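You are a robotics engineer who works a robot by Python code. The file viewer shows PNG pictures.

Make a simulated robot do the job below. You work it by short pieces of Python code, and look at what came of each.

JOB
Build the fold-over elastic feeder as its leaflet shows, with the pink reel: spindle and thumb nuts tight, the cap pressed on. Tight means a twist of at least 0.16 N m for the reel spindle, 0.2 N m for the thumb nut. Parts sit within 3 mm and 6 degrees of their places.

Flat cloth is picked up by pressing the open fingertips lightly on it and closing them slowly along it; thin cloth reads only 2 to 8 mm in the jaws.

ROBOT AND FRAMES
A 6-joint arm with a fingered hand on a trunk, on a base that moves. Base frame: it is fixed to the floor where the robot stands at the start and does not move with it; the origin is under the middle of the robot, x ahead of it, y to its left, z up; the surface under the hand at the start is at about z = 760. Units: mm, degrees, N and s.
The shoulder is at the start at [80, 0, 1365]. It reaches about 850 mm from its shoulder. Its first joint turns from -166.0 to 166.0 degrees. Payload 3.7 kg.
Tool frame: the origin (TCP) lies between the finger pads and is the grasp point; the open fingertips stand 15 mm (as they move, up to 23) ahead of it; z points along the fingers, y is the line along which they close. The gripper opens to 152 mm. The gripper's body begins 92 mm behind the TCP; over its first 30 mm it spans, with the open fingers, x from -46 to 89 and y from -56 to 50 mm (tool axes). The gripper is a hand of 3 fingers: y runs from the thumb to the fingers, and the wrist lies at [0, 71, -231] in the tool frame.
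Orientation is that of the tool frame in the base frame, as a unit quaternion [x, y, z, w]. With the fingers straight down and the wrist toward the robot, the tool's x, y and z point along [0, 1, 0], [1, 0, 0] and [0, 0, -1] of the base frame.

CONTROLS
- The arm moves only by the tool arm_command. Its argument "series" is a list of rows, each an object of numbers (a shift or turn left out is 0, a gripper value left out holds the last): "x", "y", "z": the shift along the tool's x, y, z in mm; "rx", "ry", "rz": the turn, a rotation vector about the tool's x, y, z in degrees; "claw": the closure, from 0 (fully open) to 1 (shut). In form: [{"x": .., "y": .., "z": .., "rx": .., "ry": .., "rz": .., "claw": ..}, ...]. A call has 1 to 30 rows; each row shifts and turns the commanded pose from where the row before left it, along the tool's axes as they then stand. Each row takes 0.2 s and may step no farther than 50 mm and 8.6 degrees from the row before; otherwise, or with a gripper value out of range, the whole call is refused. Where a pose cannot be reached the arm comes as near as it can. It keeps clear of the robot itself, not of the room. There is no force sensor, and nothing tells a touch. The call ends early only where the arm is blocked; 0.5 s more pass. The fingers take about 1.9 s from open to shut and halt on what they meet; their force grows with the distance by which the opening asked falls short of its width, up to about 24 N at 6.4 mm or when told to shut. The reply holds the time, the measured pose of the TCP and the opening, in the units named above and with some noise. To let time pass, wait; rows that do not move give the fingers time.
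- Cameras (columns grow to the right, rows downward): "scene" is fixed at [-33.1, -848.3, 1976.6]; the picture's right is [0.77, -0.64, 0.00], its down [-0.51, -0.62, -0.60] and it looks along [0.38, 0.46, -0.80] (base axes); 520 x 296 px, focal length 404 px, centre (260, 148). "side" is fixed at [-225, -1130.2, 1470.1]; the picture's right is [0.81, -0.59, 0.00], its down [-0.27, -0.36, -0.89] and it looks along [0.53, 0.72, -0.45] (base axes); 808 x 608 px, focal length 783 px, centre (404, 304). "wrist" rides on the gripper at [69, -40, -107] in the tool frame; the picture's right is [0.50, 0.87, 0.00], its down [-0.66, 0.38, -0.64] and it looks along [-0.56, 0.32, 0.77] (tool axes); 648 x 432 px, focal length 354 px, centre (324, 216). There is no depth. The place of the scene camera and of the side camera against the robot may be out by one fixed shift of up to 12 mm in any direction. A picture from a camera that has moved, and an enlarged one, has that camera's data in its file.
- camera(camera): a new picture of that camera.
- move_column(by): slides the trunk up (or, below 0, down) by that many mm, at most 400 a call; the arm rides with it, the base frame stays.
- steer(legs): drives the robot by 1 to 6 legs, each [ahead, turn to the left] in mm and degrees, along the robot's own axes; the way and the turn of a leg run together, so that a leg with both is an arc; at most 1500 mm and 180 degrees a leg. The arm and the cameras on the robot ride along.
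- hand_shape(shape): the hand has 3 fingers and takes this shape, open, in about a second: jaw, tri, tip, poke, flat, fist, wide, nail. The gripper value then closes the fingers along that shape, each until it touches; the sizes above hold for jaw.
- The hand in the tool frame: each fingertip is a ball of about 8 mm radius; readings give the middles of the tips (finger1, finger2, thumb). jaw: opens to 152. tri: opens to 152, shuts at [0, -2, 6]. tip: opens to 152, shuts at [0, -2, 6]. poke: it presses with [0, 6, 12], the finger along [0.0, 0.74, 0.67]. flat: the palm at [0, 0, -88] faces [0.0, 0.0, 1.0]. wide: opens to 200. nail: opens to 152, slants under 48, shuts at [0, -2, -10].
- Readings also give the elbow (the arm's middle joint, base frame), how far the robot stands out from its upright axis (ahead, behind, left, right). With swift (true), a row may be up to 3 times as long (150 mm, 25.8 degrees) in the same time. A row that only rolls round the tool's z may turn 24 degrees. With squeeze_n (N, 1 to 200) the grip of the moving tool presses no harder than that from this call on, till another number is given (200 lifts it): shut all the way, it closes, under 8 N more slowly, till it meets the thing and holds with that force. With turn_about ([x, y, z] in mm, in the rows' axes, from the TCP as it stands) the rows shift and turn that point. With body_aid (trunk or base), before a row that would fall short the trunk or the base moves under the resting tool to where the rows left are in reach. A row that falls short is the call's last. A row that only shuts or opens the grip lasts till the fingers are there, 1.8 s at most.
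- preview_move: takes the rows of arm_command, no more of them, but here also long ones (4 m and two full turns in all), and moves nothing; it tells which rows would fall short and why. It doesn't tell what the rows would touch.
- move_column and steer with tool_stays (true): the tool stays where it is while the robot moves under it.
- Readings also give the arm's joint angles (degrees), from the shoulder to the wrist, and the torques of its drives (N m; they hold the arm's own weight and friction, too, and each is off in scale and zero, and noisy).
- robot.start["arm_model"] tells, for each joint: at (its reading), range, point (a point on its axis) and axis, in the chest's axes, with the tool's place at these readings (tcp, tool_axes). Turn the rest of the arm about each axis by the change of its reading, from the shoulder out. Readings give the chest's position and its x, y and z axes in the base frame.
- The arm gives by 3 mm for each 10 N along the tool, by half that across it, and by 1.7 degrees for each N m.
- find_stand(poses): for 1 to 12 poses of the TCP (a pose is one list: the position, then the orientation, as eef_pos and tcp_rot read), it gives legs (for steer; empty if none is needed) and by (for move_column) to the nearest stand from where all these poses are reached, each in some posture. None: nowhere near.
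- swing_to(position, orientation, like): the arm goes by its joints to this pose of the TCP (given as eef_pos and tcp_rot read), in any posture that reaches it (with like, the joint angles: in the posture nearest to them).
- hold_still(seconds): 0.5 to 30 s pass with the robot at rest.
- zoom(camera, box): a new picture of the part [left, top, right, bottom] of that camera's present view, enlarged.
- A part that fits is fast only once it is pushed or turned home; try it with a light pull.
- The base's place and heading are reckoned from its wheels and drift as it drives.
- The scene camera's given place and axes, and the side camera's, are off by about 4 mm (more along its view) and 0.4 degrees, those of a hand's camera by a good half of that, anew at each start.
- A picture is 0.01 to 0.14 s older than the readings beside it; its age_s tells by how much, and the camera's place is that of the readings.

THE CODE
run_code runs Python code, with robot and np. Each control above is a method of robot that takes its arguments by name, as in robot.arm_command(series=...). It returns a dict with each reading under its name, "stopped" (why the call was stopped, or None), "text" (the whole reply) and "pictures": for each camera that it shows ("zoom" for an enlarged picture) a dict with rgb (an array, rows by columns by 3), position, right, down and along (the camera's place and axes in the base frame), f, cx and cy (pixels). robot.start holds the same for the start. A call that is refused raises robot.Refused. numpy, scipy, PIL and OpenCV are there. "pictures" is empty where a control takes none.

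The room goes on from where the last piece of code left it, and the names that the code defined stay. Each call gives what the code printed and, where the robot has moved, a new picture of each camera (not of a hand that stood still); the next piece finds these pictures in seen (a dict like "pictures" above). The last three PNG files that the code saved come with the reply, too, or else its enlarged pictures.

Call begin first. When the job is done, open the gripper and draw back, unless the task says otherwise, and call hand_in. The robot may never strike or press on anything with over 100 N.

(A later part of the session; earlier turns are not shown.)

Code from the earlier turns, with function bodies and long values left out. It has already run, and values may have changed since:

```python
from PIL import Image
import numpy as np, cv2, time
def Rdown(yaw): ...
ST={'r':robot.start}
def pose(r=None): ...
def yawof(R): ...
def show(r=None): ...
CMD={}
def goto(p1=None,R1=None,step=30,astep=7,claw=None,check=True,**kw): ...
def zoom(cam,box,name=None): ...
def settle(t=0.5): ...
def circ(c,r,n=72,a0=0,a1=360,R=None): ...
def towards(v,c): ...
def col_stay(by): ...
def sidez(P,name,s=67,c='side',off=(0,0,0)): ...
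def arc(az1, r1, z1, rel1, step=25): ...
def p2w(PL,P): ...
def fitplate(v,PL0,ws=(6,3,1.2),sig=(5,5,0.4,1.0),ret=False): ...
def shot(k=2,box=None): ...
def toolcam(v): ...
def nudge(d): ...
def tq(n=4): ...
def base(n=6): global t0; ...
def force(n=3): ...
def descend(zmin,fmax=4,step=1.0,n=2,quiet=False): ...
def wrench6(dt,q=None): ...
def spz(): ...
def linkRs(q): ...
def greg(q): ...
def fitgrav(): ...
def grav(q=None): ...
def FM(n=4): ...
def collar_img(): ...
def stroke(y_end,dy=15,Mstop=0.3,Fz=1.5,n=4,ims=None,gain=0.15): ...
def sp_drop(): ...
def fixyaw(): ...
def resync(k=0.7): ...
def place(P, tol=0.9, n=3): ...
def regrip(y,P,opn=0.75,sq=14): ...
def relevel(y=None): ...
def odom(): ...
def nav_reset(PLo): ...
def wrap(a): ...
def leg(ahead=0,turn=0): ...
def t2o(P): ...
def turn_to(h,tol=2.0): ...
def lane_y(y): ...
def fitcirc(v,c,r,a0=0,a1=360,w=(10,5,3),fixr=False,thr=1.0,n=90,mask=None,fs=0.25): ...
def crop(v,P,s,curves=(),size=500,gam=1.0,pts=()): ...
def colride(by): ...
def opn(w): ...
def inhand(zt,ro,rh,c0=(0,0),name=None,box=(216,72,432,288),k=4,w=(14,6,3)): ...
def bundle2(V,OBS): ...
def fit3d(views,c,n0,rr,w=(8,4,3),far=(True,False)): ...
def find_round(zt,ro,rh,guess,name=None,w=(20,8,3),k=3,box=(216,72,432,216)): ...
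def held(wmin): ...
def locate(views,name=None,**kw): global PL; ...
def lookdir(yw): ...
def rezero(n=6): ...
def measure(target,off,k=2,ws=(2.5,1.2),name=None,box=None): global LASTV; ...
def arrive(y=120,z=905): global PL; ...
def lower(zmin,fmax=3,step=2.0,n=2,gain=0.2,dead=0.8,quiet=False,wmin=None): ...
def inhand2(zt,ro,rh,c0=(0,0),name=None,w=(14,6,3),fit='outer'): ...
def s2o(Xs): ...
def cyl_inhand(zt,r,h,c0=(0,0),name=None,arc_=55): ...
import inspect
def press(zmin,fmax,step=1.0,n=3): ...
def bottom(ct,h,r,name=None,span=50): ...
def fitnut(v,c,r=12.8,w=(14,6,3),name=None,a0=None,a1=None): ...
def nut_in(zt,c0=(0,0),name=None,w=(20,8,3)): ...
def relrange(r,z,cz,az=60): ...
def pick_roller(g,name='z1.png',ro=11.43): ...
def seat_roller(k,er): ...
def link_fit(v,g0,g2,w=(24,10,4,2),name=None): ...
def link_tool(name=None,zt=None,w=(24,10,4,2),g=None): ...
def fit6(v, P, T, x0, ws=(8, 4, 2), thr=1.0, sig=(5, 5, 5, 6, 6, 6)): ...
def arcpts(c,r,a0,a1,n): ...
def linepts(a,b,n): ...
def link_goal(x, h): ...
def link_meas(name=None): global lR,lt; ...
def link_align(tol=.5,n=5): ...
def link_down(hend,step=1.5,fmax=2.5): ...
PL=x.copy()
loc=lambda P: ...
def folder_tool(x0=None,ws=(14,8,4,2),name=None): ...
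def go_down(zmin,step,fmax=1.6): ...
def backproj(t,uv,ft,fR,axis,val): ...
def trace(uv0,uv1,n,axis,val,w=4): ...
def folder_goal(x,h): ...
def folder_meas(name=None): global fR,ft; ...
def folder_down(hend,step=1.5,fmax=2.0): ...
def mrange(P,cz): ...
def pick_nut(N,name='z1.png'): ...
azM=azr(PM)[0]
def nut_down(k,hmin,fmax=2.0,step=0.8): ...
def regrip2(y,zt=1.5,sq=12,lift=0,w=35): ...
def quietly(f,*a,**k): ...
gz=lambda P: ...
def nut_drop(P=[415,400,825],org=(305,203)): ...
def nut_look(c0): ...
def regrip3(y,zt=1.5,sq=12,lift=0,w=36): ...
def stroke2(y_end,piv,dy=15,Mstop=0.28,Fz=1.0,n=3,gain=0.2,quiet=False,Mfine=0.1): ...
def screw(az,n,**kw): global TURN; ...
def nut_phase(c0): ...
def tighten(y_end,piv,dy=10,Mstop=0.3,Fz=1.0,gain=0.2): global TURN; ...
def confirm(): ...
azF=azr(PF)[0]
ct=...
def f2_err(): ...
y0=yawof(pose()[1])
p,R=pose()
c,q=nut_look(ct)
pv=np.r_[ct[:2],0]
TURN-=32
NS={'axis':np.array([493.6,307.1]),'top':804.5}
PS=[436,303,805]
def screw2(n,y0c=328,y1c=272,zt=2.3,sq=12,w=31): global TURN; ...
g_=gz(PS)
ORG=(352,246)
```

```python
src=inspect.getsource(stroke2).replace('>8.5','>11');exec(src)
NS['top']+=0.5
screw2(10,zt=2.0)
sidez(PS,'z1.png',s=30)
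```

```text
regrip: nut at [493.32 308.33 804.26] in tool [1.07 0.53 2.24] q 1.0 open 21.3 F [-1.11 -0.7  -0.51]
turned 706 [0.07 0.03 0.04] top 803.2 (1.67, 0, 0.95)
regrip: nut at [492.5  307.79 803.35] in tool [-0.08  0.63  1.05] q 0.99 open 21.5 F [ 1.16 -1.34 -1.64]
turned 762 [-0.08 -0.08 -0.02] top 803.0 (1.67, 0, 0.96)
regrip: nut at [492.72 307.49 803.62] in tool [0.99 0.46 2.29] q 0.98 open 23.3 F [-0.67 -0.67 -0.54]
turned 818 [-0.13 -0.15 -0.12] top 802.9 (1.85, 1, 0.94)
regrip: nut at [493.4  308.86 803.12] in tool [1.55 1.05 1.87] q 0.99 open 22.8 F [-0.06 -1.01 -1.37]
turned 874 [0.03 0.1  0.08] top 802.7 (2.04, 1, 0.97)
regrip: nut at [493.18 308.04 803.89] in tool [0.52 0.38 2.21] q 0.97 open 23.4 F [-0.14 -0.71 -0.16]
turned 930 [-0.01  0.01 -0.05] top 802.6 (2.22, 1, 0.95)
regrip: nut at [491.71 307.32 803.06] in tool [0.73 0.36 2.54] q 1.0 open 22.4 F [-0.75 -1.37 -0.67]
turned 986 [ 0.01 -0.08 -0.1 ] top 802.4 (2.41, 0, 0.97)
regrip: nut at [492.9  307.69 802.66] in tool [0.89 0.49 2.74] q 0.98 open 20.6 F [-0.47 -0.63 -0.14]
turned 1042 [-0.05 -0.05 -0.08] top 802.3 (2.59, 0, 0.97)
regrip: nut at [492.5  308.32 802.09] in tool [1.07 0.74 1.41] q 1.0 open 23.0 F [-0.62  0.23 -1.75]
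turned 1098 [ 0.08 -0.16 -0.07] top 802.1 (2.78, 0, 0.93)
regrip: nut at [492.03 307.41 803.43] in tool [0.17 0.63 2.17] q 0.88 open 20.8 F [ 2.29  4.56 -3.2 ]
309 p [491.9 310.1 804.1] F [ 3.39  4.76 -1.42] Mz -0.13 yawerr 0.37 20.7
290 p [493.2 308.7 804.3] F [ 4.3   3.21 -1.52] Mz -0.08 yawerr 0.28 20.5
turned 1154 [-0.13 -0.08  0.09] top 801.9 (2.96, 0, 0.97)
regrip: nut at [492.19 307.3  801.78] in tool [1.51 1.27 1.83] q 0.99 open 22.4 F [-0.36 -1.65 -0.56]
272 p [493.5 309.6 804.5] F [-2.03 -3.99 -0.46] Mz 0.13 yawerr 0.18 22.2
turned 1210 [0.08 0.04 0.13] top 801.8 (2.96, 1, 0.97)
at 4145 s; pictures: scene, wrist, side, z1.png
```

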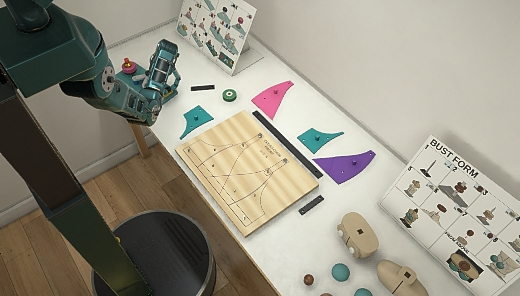

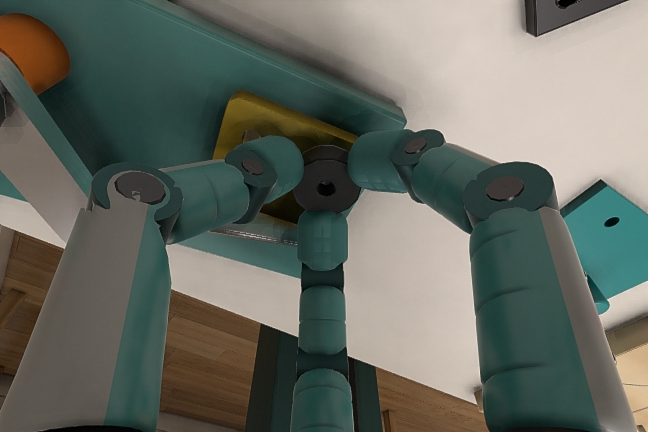

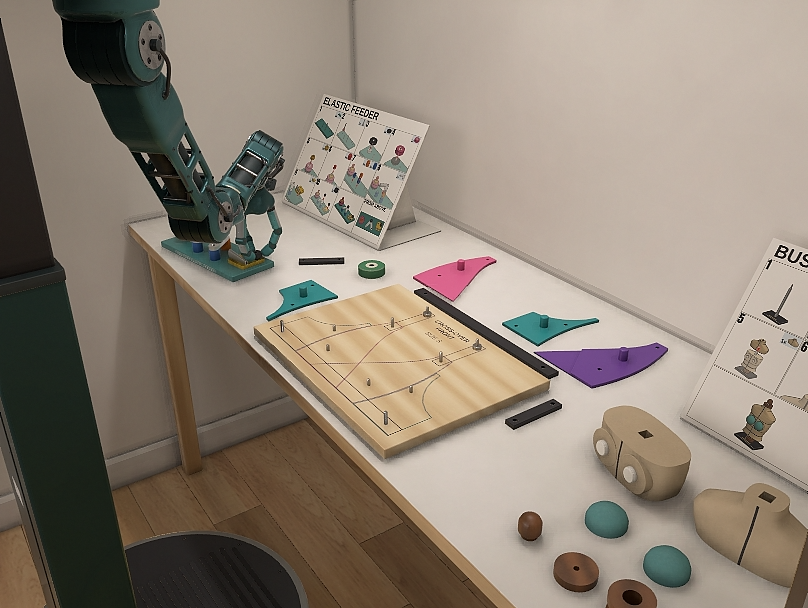

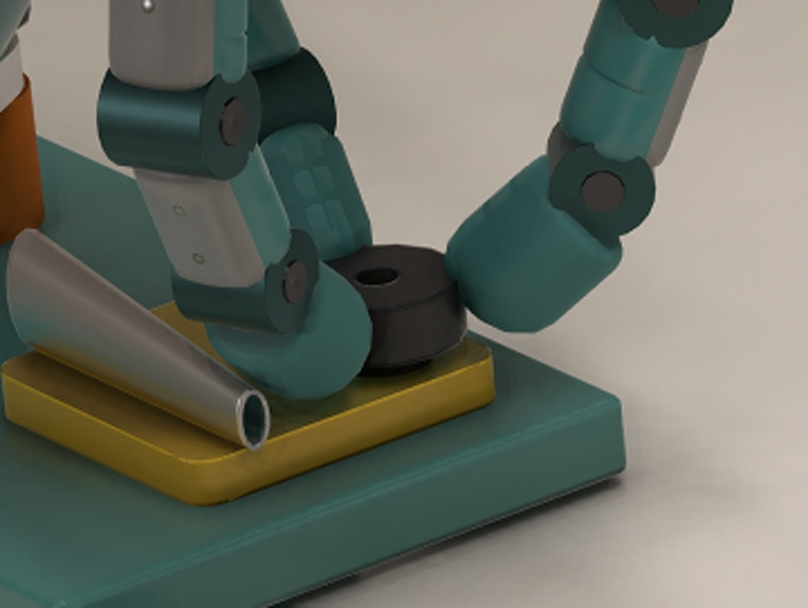

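```python
for k in range(6):
    c=regrip3(326,zt=1.6,sq=14,w=31)
    out=tighten(278,c,dy=16,Mstop=0.3,Fz=0.3)
    print('TURN %.0f'%TURN)
    if max(out)>0.19: break
sidez(PS,'z1.png',s=30)
```

```text
regrip: nut at [492.51 308.3  801.29] in tool [0.6  1.06 1.71] q 0.99 open 21.5 F [-0.11 -0.53 -1.34]
phase (np.float64(20.8), 0.49)
310 F [-1.79  0.7   0.15] Mz 0.01 yawerr 0.24 21.3 phase (np.float64(18.9), 0.6)
294 F [-0.36 -0.65  0.36] Mz 0.03 yawerr 0.13 22.0 phase (np.float64(18.3), 0.61)
278 F [-0.64  1.27  0.27] Mz 0.04 yawerr 0.15 21.5 phase (np.float64(17.8), 0.58)
TURN 1258
regrip: nut at [492.35 307.54 801.74] in tool [0.98 0.49 0.66] q 1.0 open 22.4 F [ 1.69  0.47 -1.68]
phase (np.float64(13.9), 0.66)
310 F [ 2.2  -1.33 -1.58] Mz -0.04 yawerr 0.13 22.0 phase (np.float64(13.1), 0.64)
294 F [ 1.98 -0.57 -2.27] Mz -0.06 yawerr 0.24 22.9 phase (np.float64(13.2), 0.44)
278 F [ 0.37 -2.3   0.24] Mz 0.01 yawerr -0.20 22.5 phase (np.float64(12.9), 0.55)
TURN 1306
regrip: nut at [492.51 307.03 801.44] in tool [0.72 0.13 0.86] q 0.97 open 22.4 F [ 0.14 -0.37 -0.71]
phase (np.float64(10.0), 0.52)
310 F [ 1.91 -1.11 -1.85] Mz 0.03 yawerr -0.12 22.5 phase (np.float64(10.3), 0.55)
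294 F [ 2.32  0.16 -2.22] Mz -0.01 yawerr 0.01 22.9 phase (np.float64(8.7), 0.6)
278 F [ 1.92  0.94 -2.84] Mz 0.00 yawerr 0.15 22.5 phase (np.float64(9.1), 0.63)
TURN 1354
regrip: nut at [492.37 307.78 801.8 ] in tool [0.89 0.81 0.6 ] q 0.95 open 22.6 F [ 0.2   0.03 -0.96]
phase (np.float64(6.2), 0.63)
310 F [ 1.93  2.73 -3.13] Mz -0.10 yawerr -0.01 22.4 phase (np.float64(5.1), 0.56)
294 F [ 0.03  0.19 -0.12] Mz -0.01 yawerr 0.01 22.6 phase (np.float64(4.9), 0.52)
278 F [ 0.77 -2.3  -2.11] Mz -0.03 yawerr 0.15 22.8 phase (np.float64(4.2), 0.65)
TURN 1402
regrip: nut at [493.34 308.5  800.76] in tool [0.7  1.75 1.44] q 0.98 open 22.0 F [ 0.25  0.39 -0.71]
phase (np.float64(1.1), 0.65)
310 F [ 0.06  0.01 -1.27] Mz 0.01 yawerr -0.23 21.9 phase (np.float64(24.3), 0.62)
294 F [-0.48  1.06  0.92] Mz 0.10 yawerr 0.13 21.6 phase (np.float64(22.1), 0.53)
289 F [0.06 0.51 0.7 ] Mz 0.04 yawerr 0.00 21.2 phase (np.float64(21.2), 0.52)
278 F [1.52 1.24 0.25] Mz 0.03 yawerr 0.14 22.6 phase (np.float64(21.7), 0.54)
TURN 1450
regrip: nut at [494.07 307.8  801.53] in tool [1.21 1.43 1.06] q 0.99 open 21.0 F [ 2.03 -0.46 -2.22]
phase (np.float64(16.9), 0.52)
310 F [ 0.67 -0.42  0.08] Mz 0.09 yawerr 0.24 21.3 phase (np.float64(13.5), 0.4)
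294 F [ 0.22 -0.46 -0.25] Mz 0.14 yawerr 0.01 20.4 phase (np.float64(12.0), 0.4)
289 F [-0.69 -1.74  0.68] Mz 0.16 yawerr 0.00 21.3 phase (np.float64(10.5), 0.58)
284 F [-0.03 -0.13  0.18] Mz 0.13 yawerr -0.11 20.4 phase (np.float64(9.0), 0.6)
279 F [-0.11 -0.99 -1.54] Mz 0.18 yawerr 0.18 20.6 phase (np.float64(7.6), 0.55)
278 F [ 0.85  0.06 -0.16] Mz 0.19 yawerr 0.26 20.5 phase (np.float64(6.9), 0.58)
TURN 1498
at 4399 s; pictures: scene, wrist, side, z1.png
```

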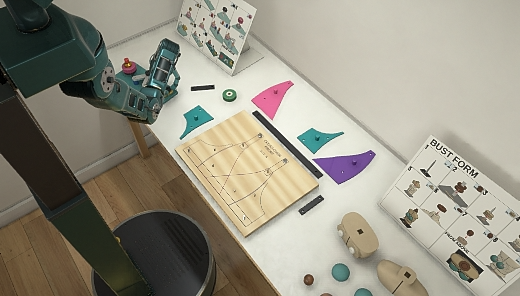

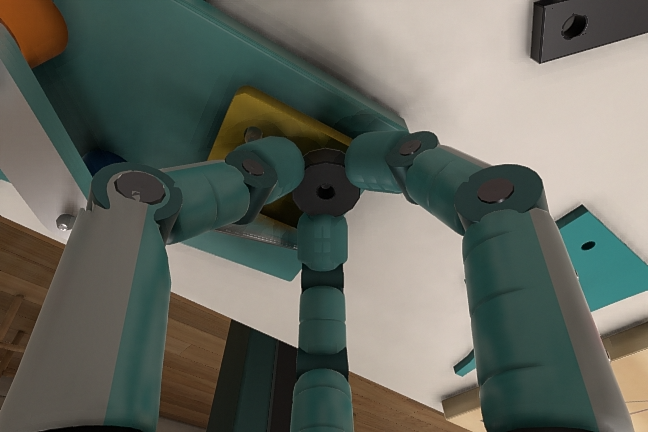

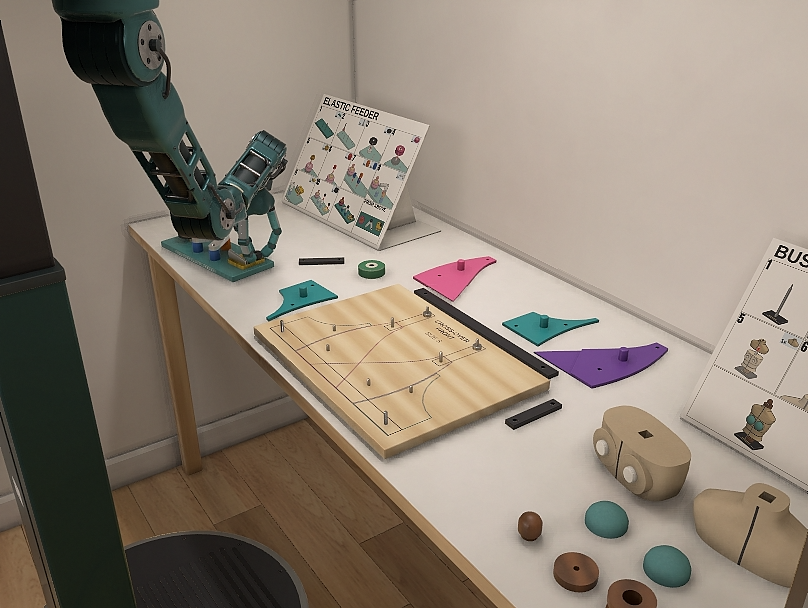

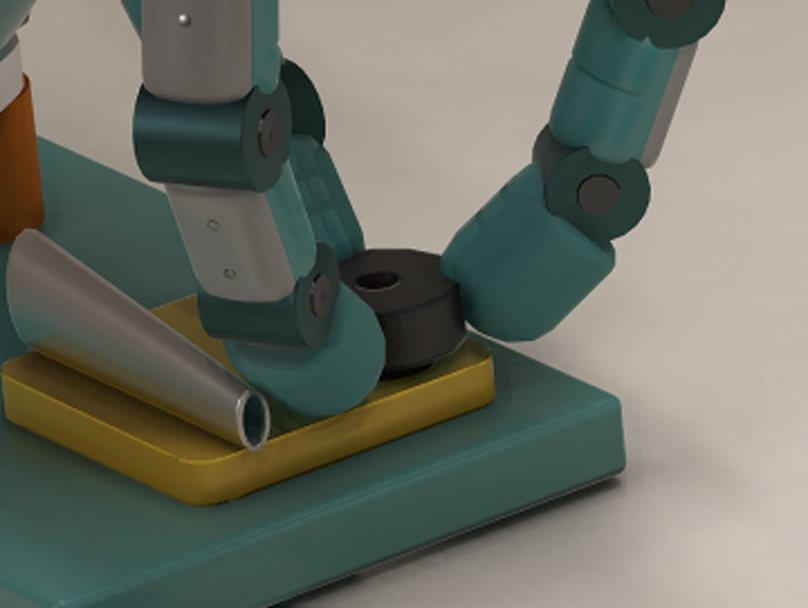

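```python
def confirm(w=31):
    ta=tq(20);qa=np.array(ST['r']['joint angles'])
    opn(w);settle(1);tb=base(20);qb=np.array(ST['r']['joint angles'])
    d=(ta-grav(qa))-(tb-grav(qb));F,M=wrench6(d);print('held twist: F',F,'M',M);return M[2]
c=regrip3(326,zt=1.4,sq=21,w=31)
out=tighten(278,c,dy=5,Mstop=0.34,Fz=0.3)
m=confirm()
sidez(PS,'z1.png',s=30)
```

```text
regrip: nut at [492.9  307.98 802.48] in tool [-0.26  0.89  1.43] q 0.91 open 20.5 F [ 1.15  0.03 -2.24]
phase (np.float64(2.8), 0.5)
321 F [ 1.56 -1.46 -2.89] Mz 0.14 yawerr 0.08 20.6 phase (np.float64(24.9), 0.48)
316 F [ 0.02 -0.64 -2.74] Mz 0.11 yawerr 0.26 21.2 phase (np.float64(24.3), 0.53)
311 F [-0.95 -1.53 -1.76] Mz 0.18 yawerr 0.22 21.4 phase (np.float64(23.4), 0.51)
306 F [0.11 0.03 2.19] Mz 0.17 yawerr 0.36 21.6 phase (np.float64(21.7), 0.4)
301 F [-0.17 -0.12  0.08] Mz 0.20 yawerr 0.32 21.7 phase (np.float64(22.6), 0.39)
296 F [-0.4  -0.21  0.39] Mz 0.20 yawerr 0.13 21.8 phase (np.float64(22.3), 0.46)
291 F [-0.05 -1.21  0.15] Mz 0.20 yawerr 0.09 21.8 phase (np.float64(19.1), 0.51)
286 F [ 0.84  1.7  -0.35] Mz 0.12 yawerr 0.21 21.5 phase (np.float64(16.9), 0.58)
281 F [-0.67  0.69  0.23] Mz 0.18 yawerr 0.25 21.2 phase (np.float64(14.9), 0.58)
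278 F [ 0.58  0.37 -0.04] Mz 0.21 yawerr 0.26 22.0 phase (np.float64(12.8), 0.57)
held twist: F [0.93 0.45 2.04] M [-0.04  0.05  0.16]
at 4550 s; pictures: scene, wrist, side, z1.png
```

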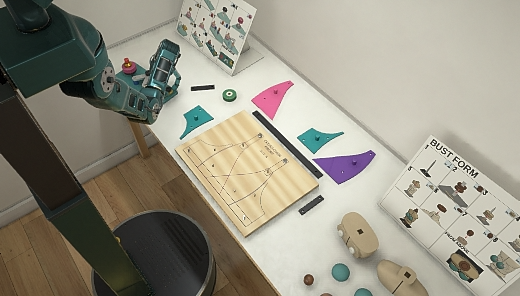

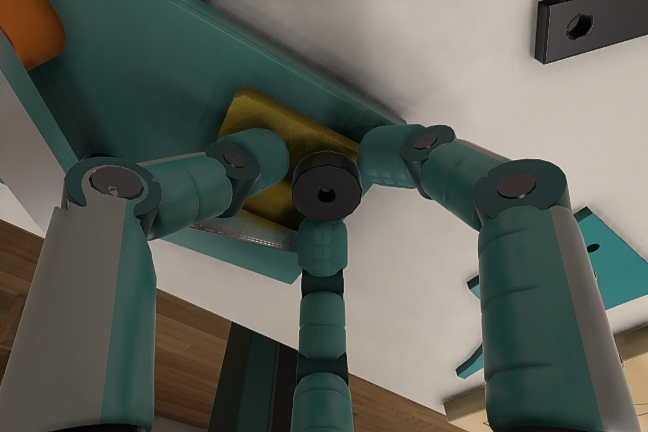

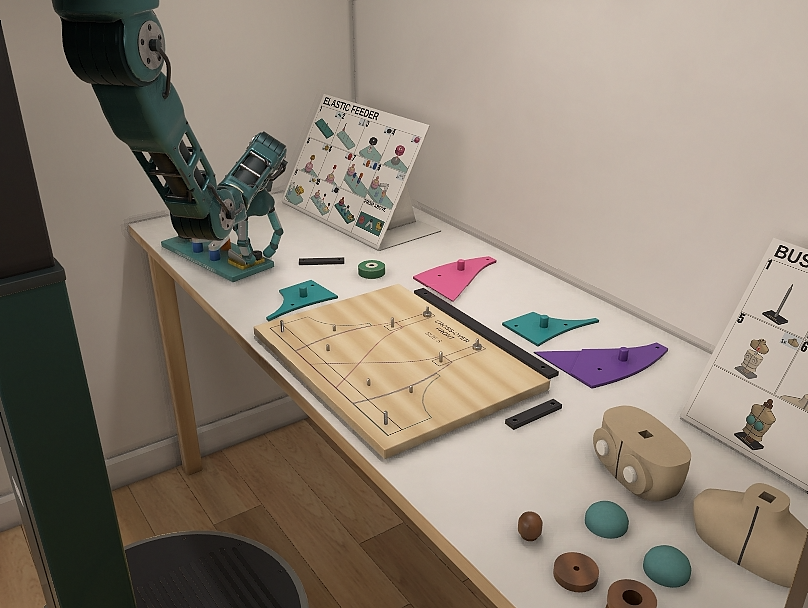

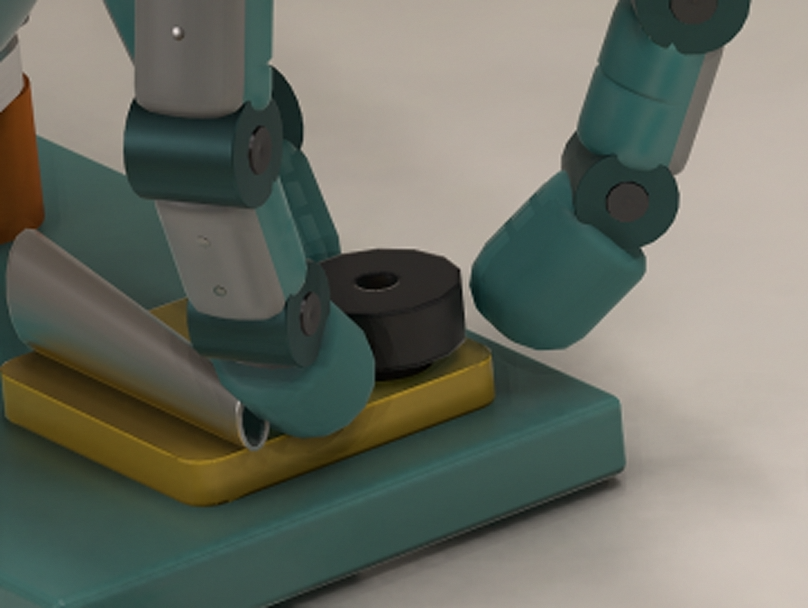

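```python
c=regrip3(326,zt=1.2,sq=22,w=31)
x,cnt=fitplate(shot(),PL,ws=(6,3,1.2),sig=(3,3,1.2,1));print(x,cnt,PL)
out=tighten(286,c,dy=5,Mstop=0.34,Fz=0.3)
sidez(PS,'z1.png',s=30)
```

```text
regrip: nut at [493.72 307.78 801.03] in tool [0.83 0.55 1.38] q 0.97 open 21.2 F [ 0.92 -0.52 -1.48]
[450.37 417.88 777.83 -81.63] {(0, 1): 23, (0, -1): 23, (1, 0): 20} [451.57 417.11 778.   -81.59]
phase (np.float64(7.9), 0.62)
321 F [-1.24 -0.1  -0.34] Mz 0.06 yawerr 0.18 22.1 phase (np.float64(3.8), 0.68)
316 F [-1.17 -0.37  0.66] Mz 0.20 yawerr 0.05 21.1 phase (np.float64(24.4), 0.49)
311 F [-2.41 -3.43 -0.1 ] Mz 0.28 yawerr 0.11 21.5 phase (np.float64(22.9), 0.61)
306 F [-0.27 -1.06 -1.73] Mz 0.23 yawerr 0.36 21.0 phase (np.float64(20.6), 0.42)
301 F [ 0.02 -0.25 -1.77] Mz 0.25 yawerr 0.32 21.8 phase (np.float64(19.5), 0.45)
296 F [0.55 0.25 0.44] Mz 0.22 yawerr 0.49 21.9 phase (np.float64(20.9), 0.49)
291 F [-0.18 -0.68 -1.3 ] Mz 0.26 yawerr 0.43 21.8 phase (np.float64(19.8), 0.6)
286 F [ 1.87 -0.87  0.32] Mz 0.22 yawerr 0.44 21.8 phase (np.float64(19.1), 0.6)
at 4650 s; pictures: scene, wrist, side, z1.png
```

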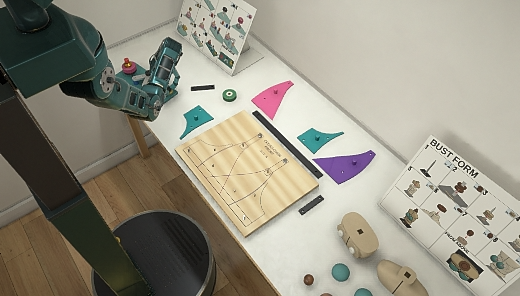

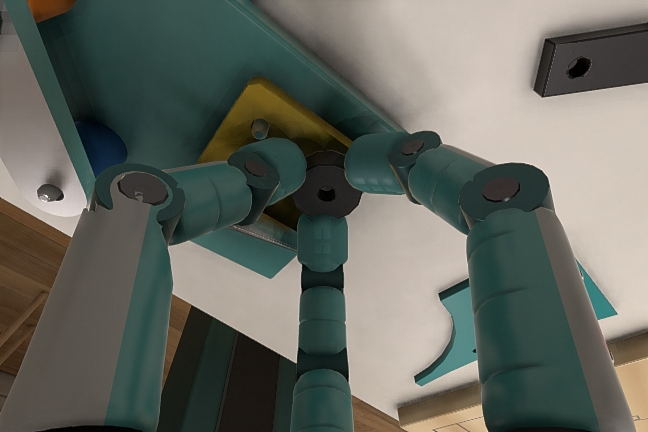

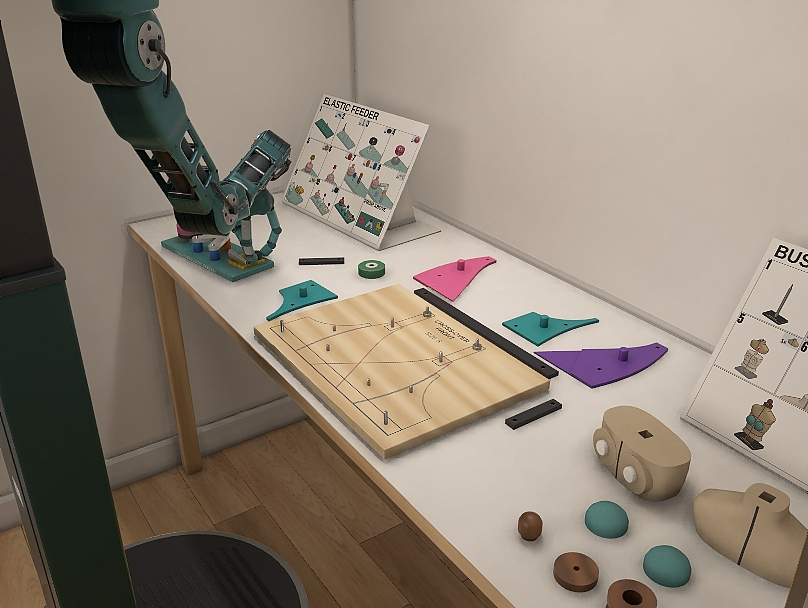

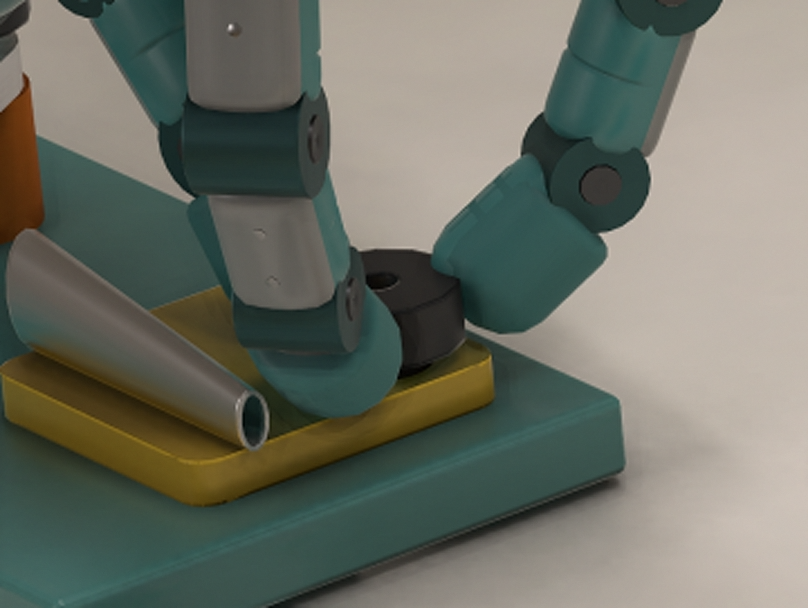

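```python
m=confirm()
c=regrip3(326,zt=1.2,sq=22,w=31)
out=tighten(286,c,dy=5,Mstop=0.33,Fz=0.3)
m=confirm()
sidez(PS,'z1.png',s=30)
```

```text
held twist: F [0.75 0.04 2.17] M [0.04 0.1  0.29]
regrip: nut at [492.33 307.93 800.83] in tool [0.52 0.53 0.17] q 0.97 open 23.9 F [-2.47  0.77 -1.82]
phase (np.float64(5.6), 0.58)
321 F [-2.27  0.53 -1.71] Mz 0.14 yawerr 0.34 22.9 phase (np.float64(2.1), 0.62)
316 F [0.14 0.15 0.27] Mz 0.30 yawerr 0.52 22.8 phase (np.float64(0.3), 0.64)
311 F [-1.    0.    0.17] Mz 0.28 yawerr 0.58 22.9 phase (np.float64(25.2), 0.6)
306 F [ 2.22  3.58 -2.42] Mz 0.17 yawerr 0.62 23.0 phase (np.float64(24.4), 0.59)
301 F [ 0.97 -0.32  1.37] Mz 0.37 yawerr 0.69 22.9 phase (np.float64(6.8), 0.39)
held twist: F [ 1.1  -0.41  0.68] M [-0.07 -0.    0.35]
at 4766 s; pictures: scene, wrist, side, z1.png
```

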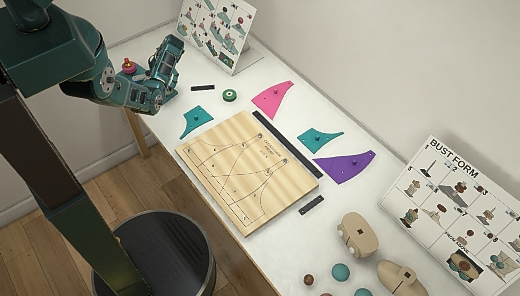

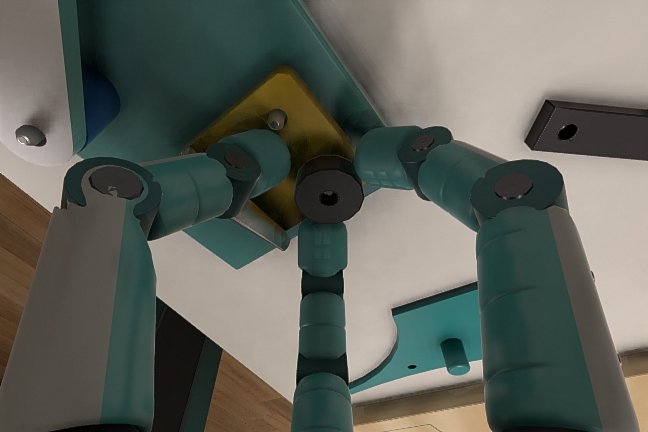

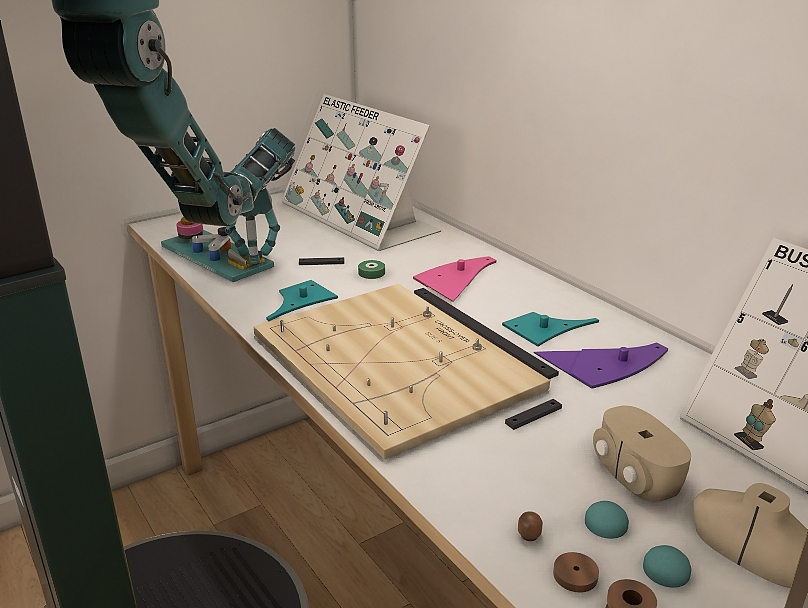

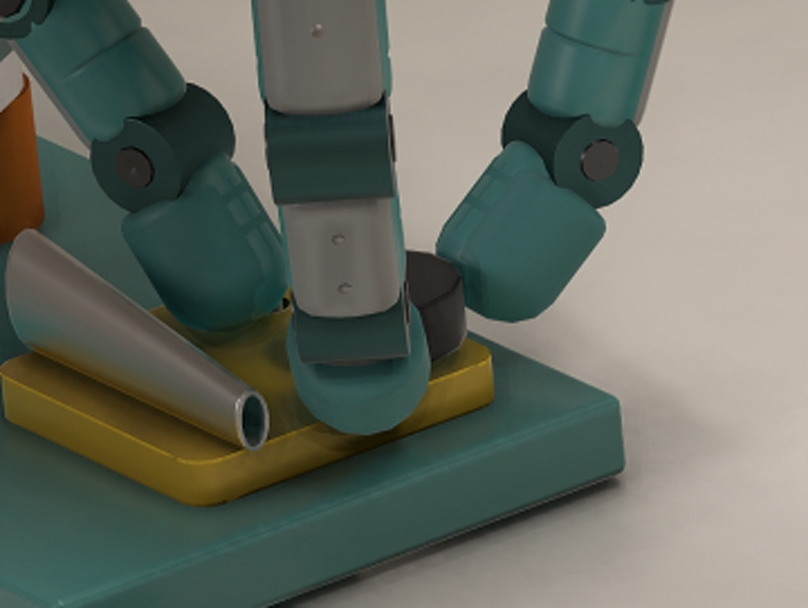

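```python
def world_phase():
    p,R=pose();ce=R.T@(np.r_[NS['axis'],NS['top']]-p);ph,q=nut_phase(ce)
    return round((yawof(R)+90-ph)%(360/14),1),q
print('before',world_phase(),world_phase())
c=regrip3(326,zt=1.0,sq=24,w=31)
out=tighten(290,c,dy=4,Mstop=0.45,Fz=0.3)
m=confirm()
print('after',world_phase(),world_phase())
sidez(PS,'z1.png',s=30)
```

```text
before (np.float64(10.5), 0.5) (np.float64(10.0), 0.56)
regrip: nut at [493.76 307.8  801.5 ] in tool [0.62 0.38 0.11] q 0.94 open 22.1 F [ 0.83  0.14 -2.12]
phase (np.float64(20.0), 0.5)
322 F [-0.56 -1.32 -4.31] Mz 0.17 yawerr 0.21 22.7 phase (np.float64(16.9), 0.61)
317 F [-1.99 -2.3  -6.07] Mz 0.22 yawerr 0.03 21.6 phase (np.float64(12.0), 0.61)
312 F [ 1.37  1.45 -5.59] Mz 0.15 yawerr 0.20 22.2 phase (np.float64(7.1), 0.59)
307 F [ 3.04  0.47 -3.  ] Mz 0.25 yawerr 0.45 23.1 phase (np.float64(2.4), 0.49)
302 F [-0.03  0.91  3.03] Mz 0.41 yawerr 0.52 23.3 phase (np.float64(1.1), 0.56)
297 F [ 0.79 -1.04  0.78] Mz 0.42 yawerr 0.54 23.6 phase (np.float64(1.5), 0.43)
292 F [ 1.97 -1.53  2.65] Mz 0.41 yawerr 0.49 23.6 phase (np.float64(24.2), 0.52)
290 F [ 0.65 -0.58  0.99] Mz 0.44 yawerr 0.62 22.5 phase (np.float64(25.4), 0.5)
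held twist: F [0.5  0.33 0.41] M [-0.    0.06  0.38]
after (np.float64(21.8), 0.74) (np.float64(22.0), 0.75)
at 4898 s; pictures: scene, wrist, side, z1.png
```

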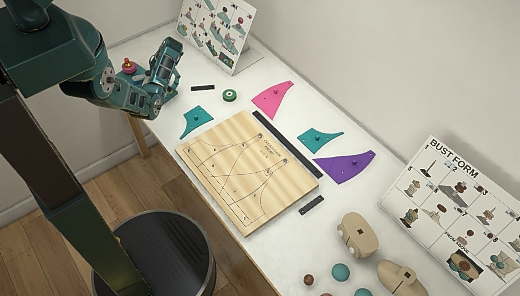

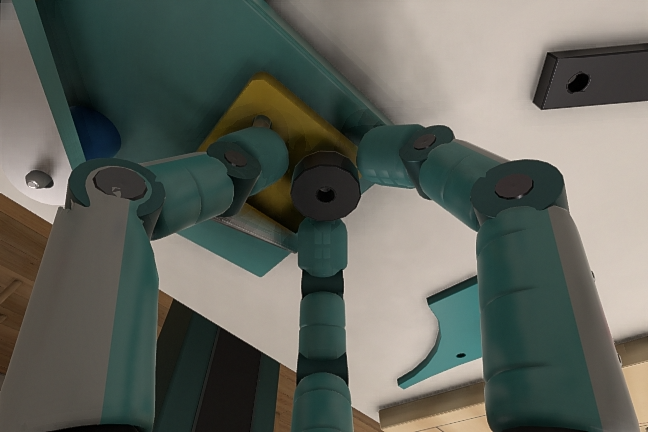

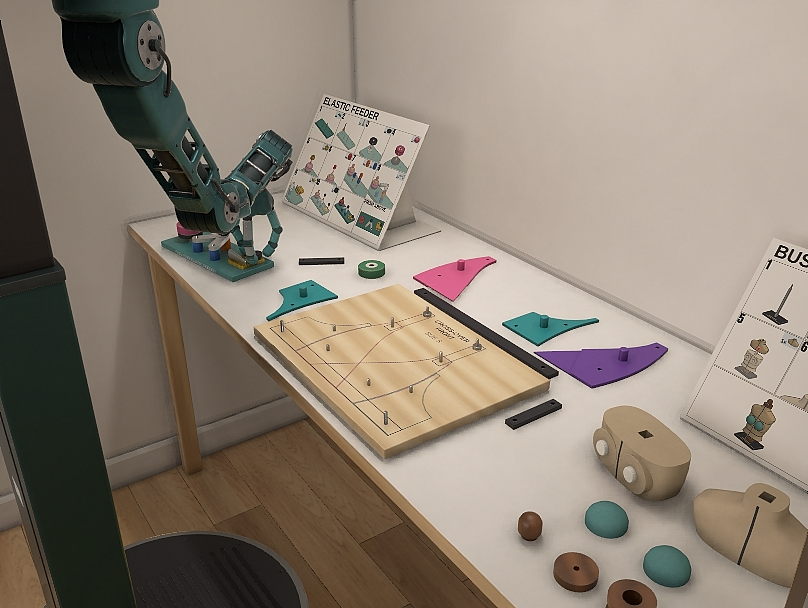

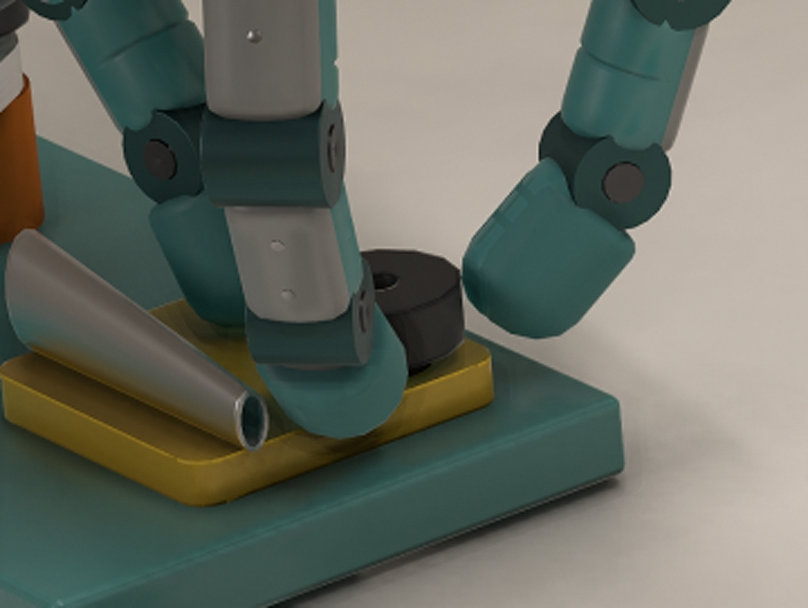

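```python
resync(.7);fixyaw()
goto(CMD['p']+[0,0,10],step=3,check=False);goto(np.r_[CMD['p'][:2],870],step=10,check=False);opn(40)
NS2=dict(NS);NS={'axis':np.array([474.6,418.9]),'top':826.0}
goto(np.r_[NS['axis']-[0,30],895],300,step=15)
colride(-35);col_stay(-25);resync(1.0)
goto(np.r_[NS['axis'],862],azM+270,step=10);relevel();place(np.r_[NS['axis'],850]);show()
p,R=pose();ce=R.T@(np.r_[NS['axis'],NS['top']]-p)
t=toolcam(shot(3,(216,72,432,216)));c,r,q,e=fitcirc(t,ce,13.1,towards(t,ce)+70,towards(t,ce)+290,w=(14,6,3),fixr=True,fs=.3);print(ce,c,q)
crop(t,c,26,[circ(c,13.1)],600,.5).save('z1.png')
```

```text
col [75.8, -16.6, 1243.3] (array([-0.3,  0.4, -2.1]), array([-0.16, -0.28,  0.02]))
t 4909.1 p [474.4 419.3 848.6] yaw -36.5 z [  0.1  -0.1 -57.3] open 38.7 q [-48.0, 50.0, 0.0, 53.9, 41.2, -105.0, 93.8] base [75.4, -18.9, -1.4] chest [75.8, -16.5, 1243.4]
[-0.18  0.36 22.6 ] [-0.09  0.48 22.6 ] 1.0
at 4910 s; pictures: scene, wrist, side, z1.png
```

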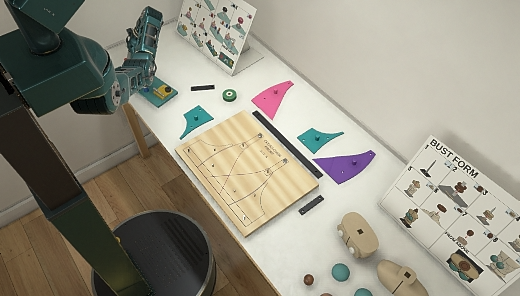

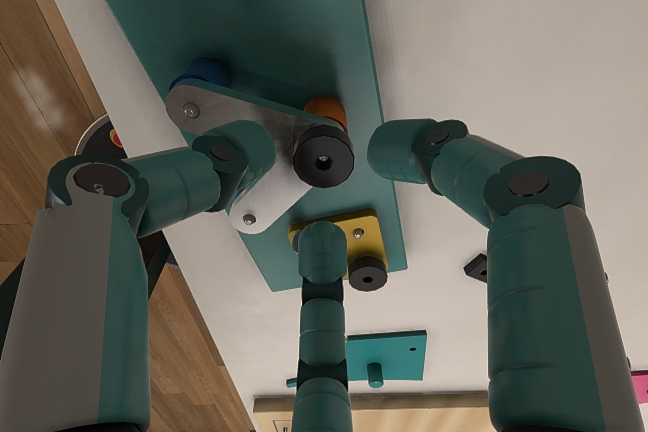

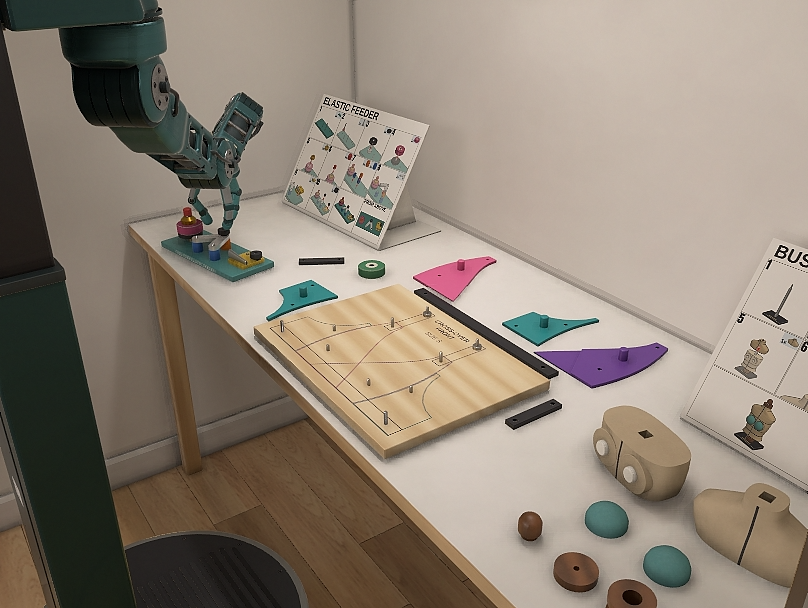

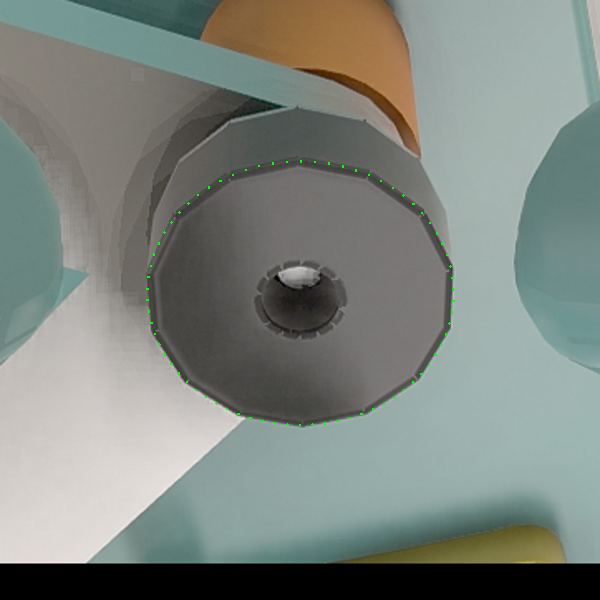

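```python
goto(np.r_[CMD['p'][:2],827.5+CMD['p'][2]-pose()[0][2]],step=5,check=False);settle()
print('before',world_phase(),world_phase())
c=regrip3(azM+275,zt=0.8,sq=24,w=35)
out=tighten(azM+225,c,dy=5,Mstop=0.45,Fz=0.3)
m=confirm(36)
print('after',world_phase(),world_phase())
sidez([415,400,825],'z1.png',s=30)
```

```text
before (np.float64(20.3), 0.79) (np.float64(20.4), 0.83)
regrip: nut at [474.18 419.63 826.57] in tool [0.76 0.8  0.03] q 0.98 open 20.7 F [-2.57  1.09 -4.41]
phase (np.float64(13.3), 0.6)
324 F [-0.72 -2.52 -4.44] Mz 0.25 yawerr 0.59 20.8 phase (np.float64(8.6), 0.55)
319 F [ 2.46  0.87 -0.05] Mz 0.25 yawerr 0.72 20.8 phase (np.float64(3.2), 0.49)
314 F [ 2.41  2.03 -3.02] Mz 0.08 yawerr 0.12 20.5 phase (np.float64(23.6), 0.51)
309 F [ 1.6  -2.68 -0.75] Mz 0.38 yawerr 0.84 20.2 phase (np.float64(19.7), 0.48)
304 F [-4.63  0.98  1.27] Mz 0.19 yawerr 0.04 21.1 phase (np.float64(13.1), 0.54)
299 F [-0.28  2.5   0.29] Mz 0.27 yawerr 0.51 20.6 phase (np.float64(9.7), 0.55)
294 F [ 0.86 -0.81  1.28] Mz 0.43 yawerr 0.81 20.9 phase (np.float64(20.3), 0.36)
289 F [-0.88 -2.32  0.61] Mz 0.32 yawerr 0.55 21.9 phase (np.float64(23.4), 0.59)
284 F [-1.71 -0.34  0.13] Mz 0.37 yawerr 0.58 21.4 phase (np.float64(19.1), 0.61)
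279 F [-0.15  2.01 -0.11] Mz 0.35 yawerr 0.62 22.1 phase (np.float64(14.7), 0.58)
held twist: F [0.31 0.05 0.12] M [0.02 0.08 0.35]
after (np.float64(19.9), 0.7) (np.float64(19.9), 0.68)
at 5064 s; pictures: scene, wrist, side, z1.png
```

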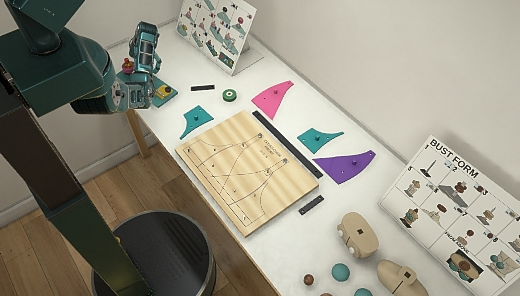

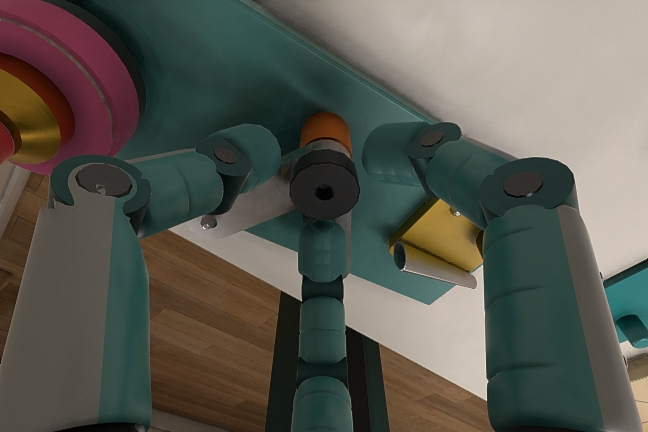

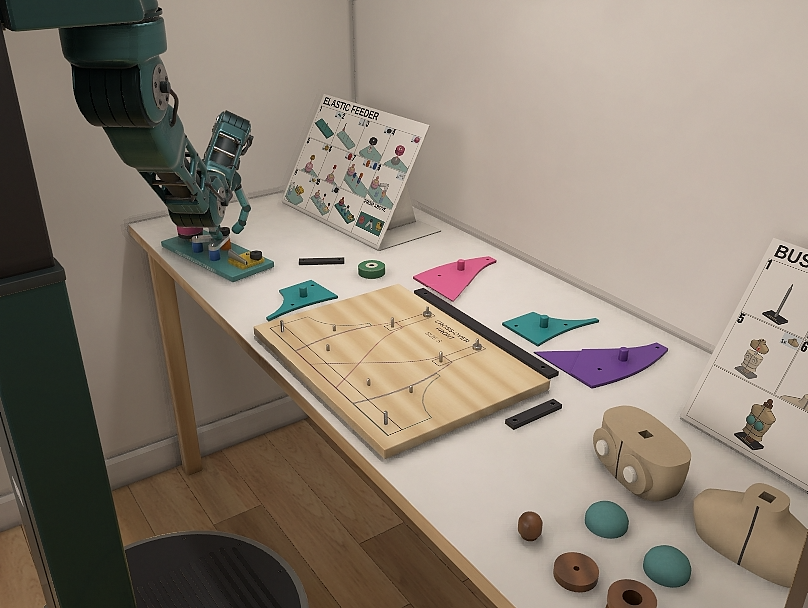

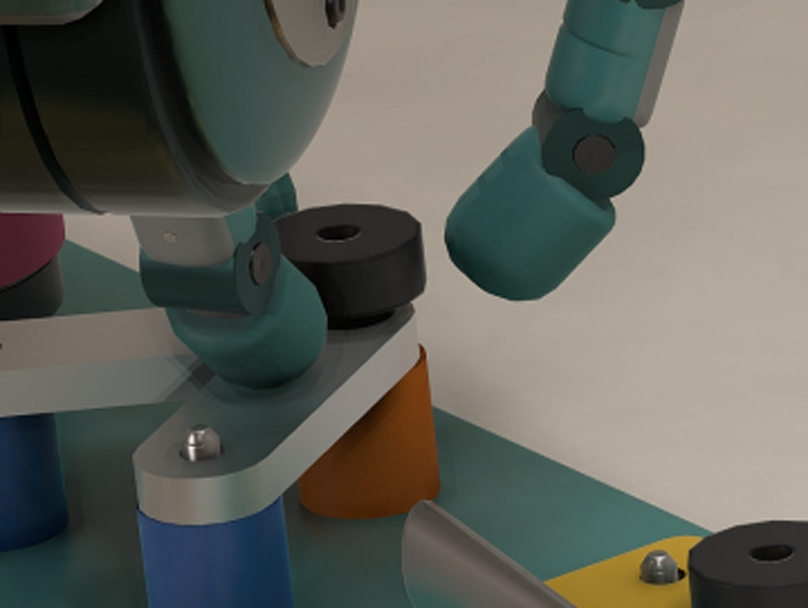

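```python
resync(.7);fixyaw();opn(44)
goto(np.r_[CMD['p'][:2],880],step=8,check=False)
colride(110);opn(120)
C_=p2w(PL,[0,0,0]);yv=PL[3]+330
goto(np.r_[C_[:2]+75*np.array([-0.989,-0.146]),965],yv+8,step=15);settle();show()
v=shot();Image.fromarray(v['rgb']).save('z1.png')
arc(10,330,1000,-150,step=25)
sidez([400,400,800],'z2.png',s=75)
zoom('side',[310,195,390,255],'z3.png')
```

```text
t 5072.9 p [376.8 406.  966.3] yaw -103.7 z [ -0.2   0.  -57.3] open 118.7 q [-61.4, 26.5, 0.0, 101.4, 10.5, -89.2, 167.4] base [75.4, -18.9, -1.4] chest [75.9, -17.4, 1352.2]
at 5079 s; pictures: scene, wrist, side, z1.png, z2.png, z3.png
```

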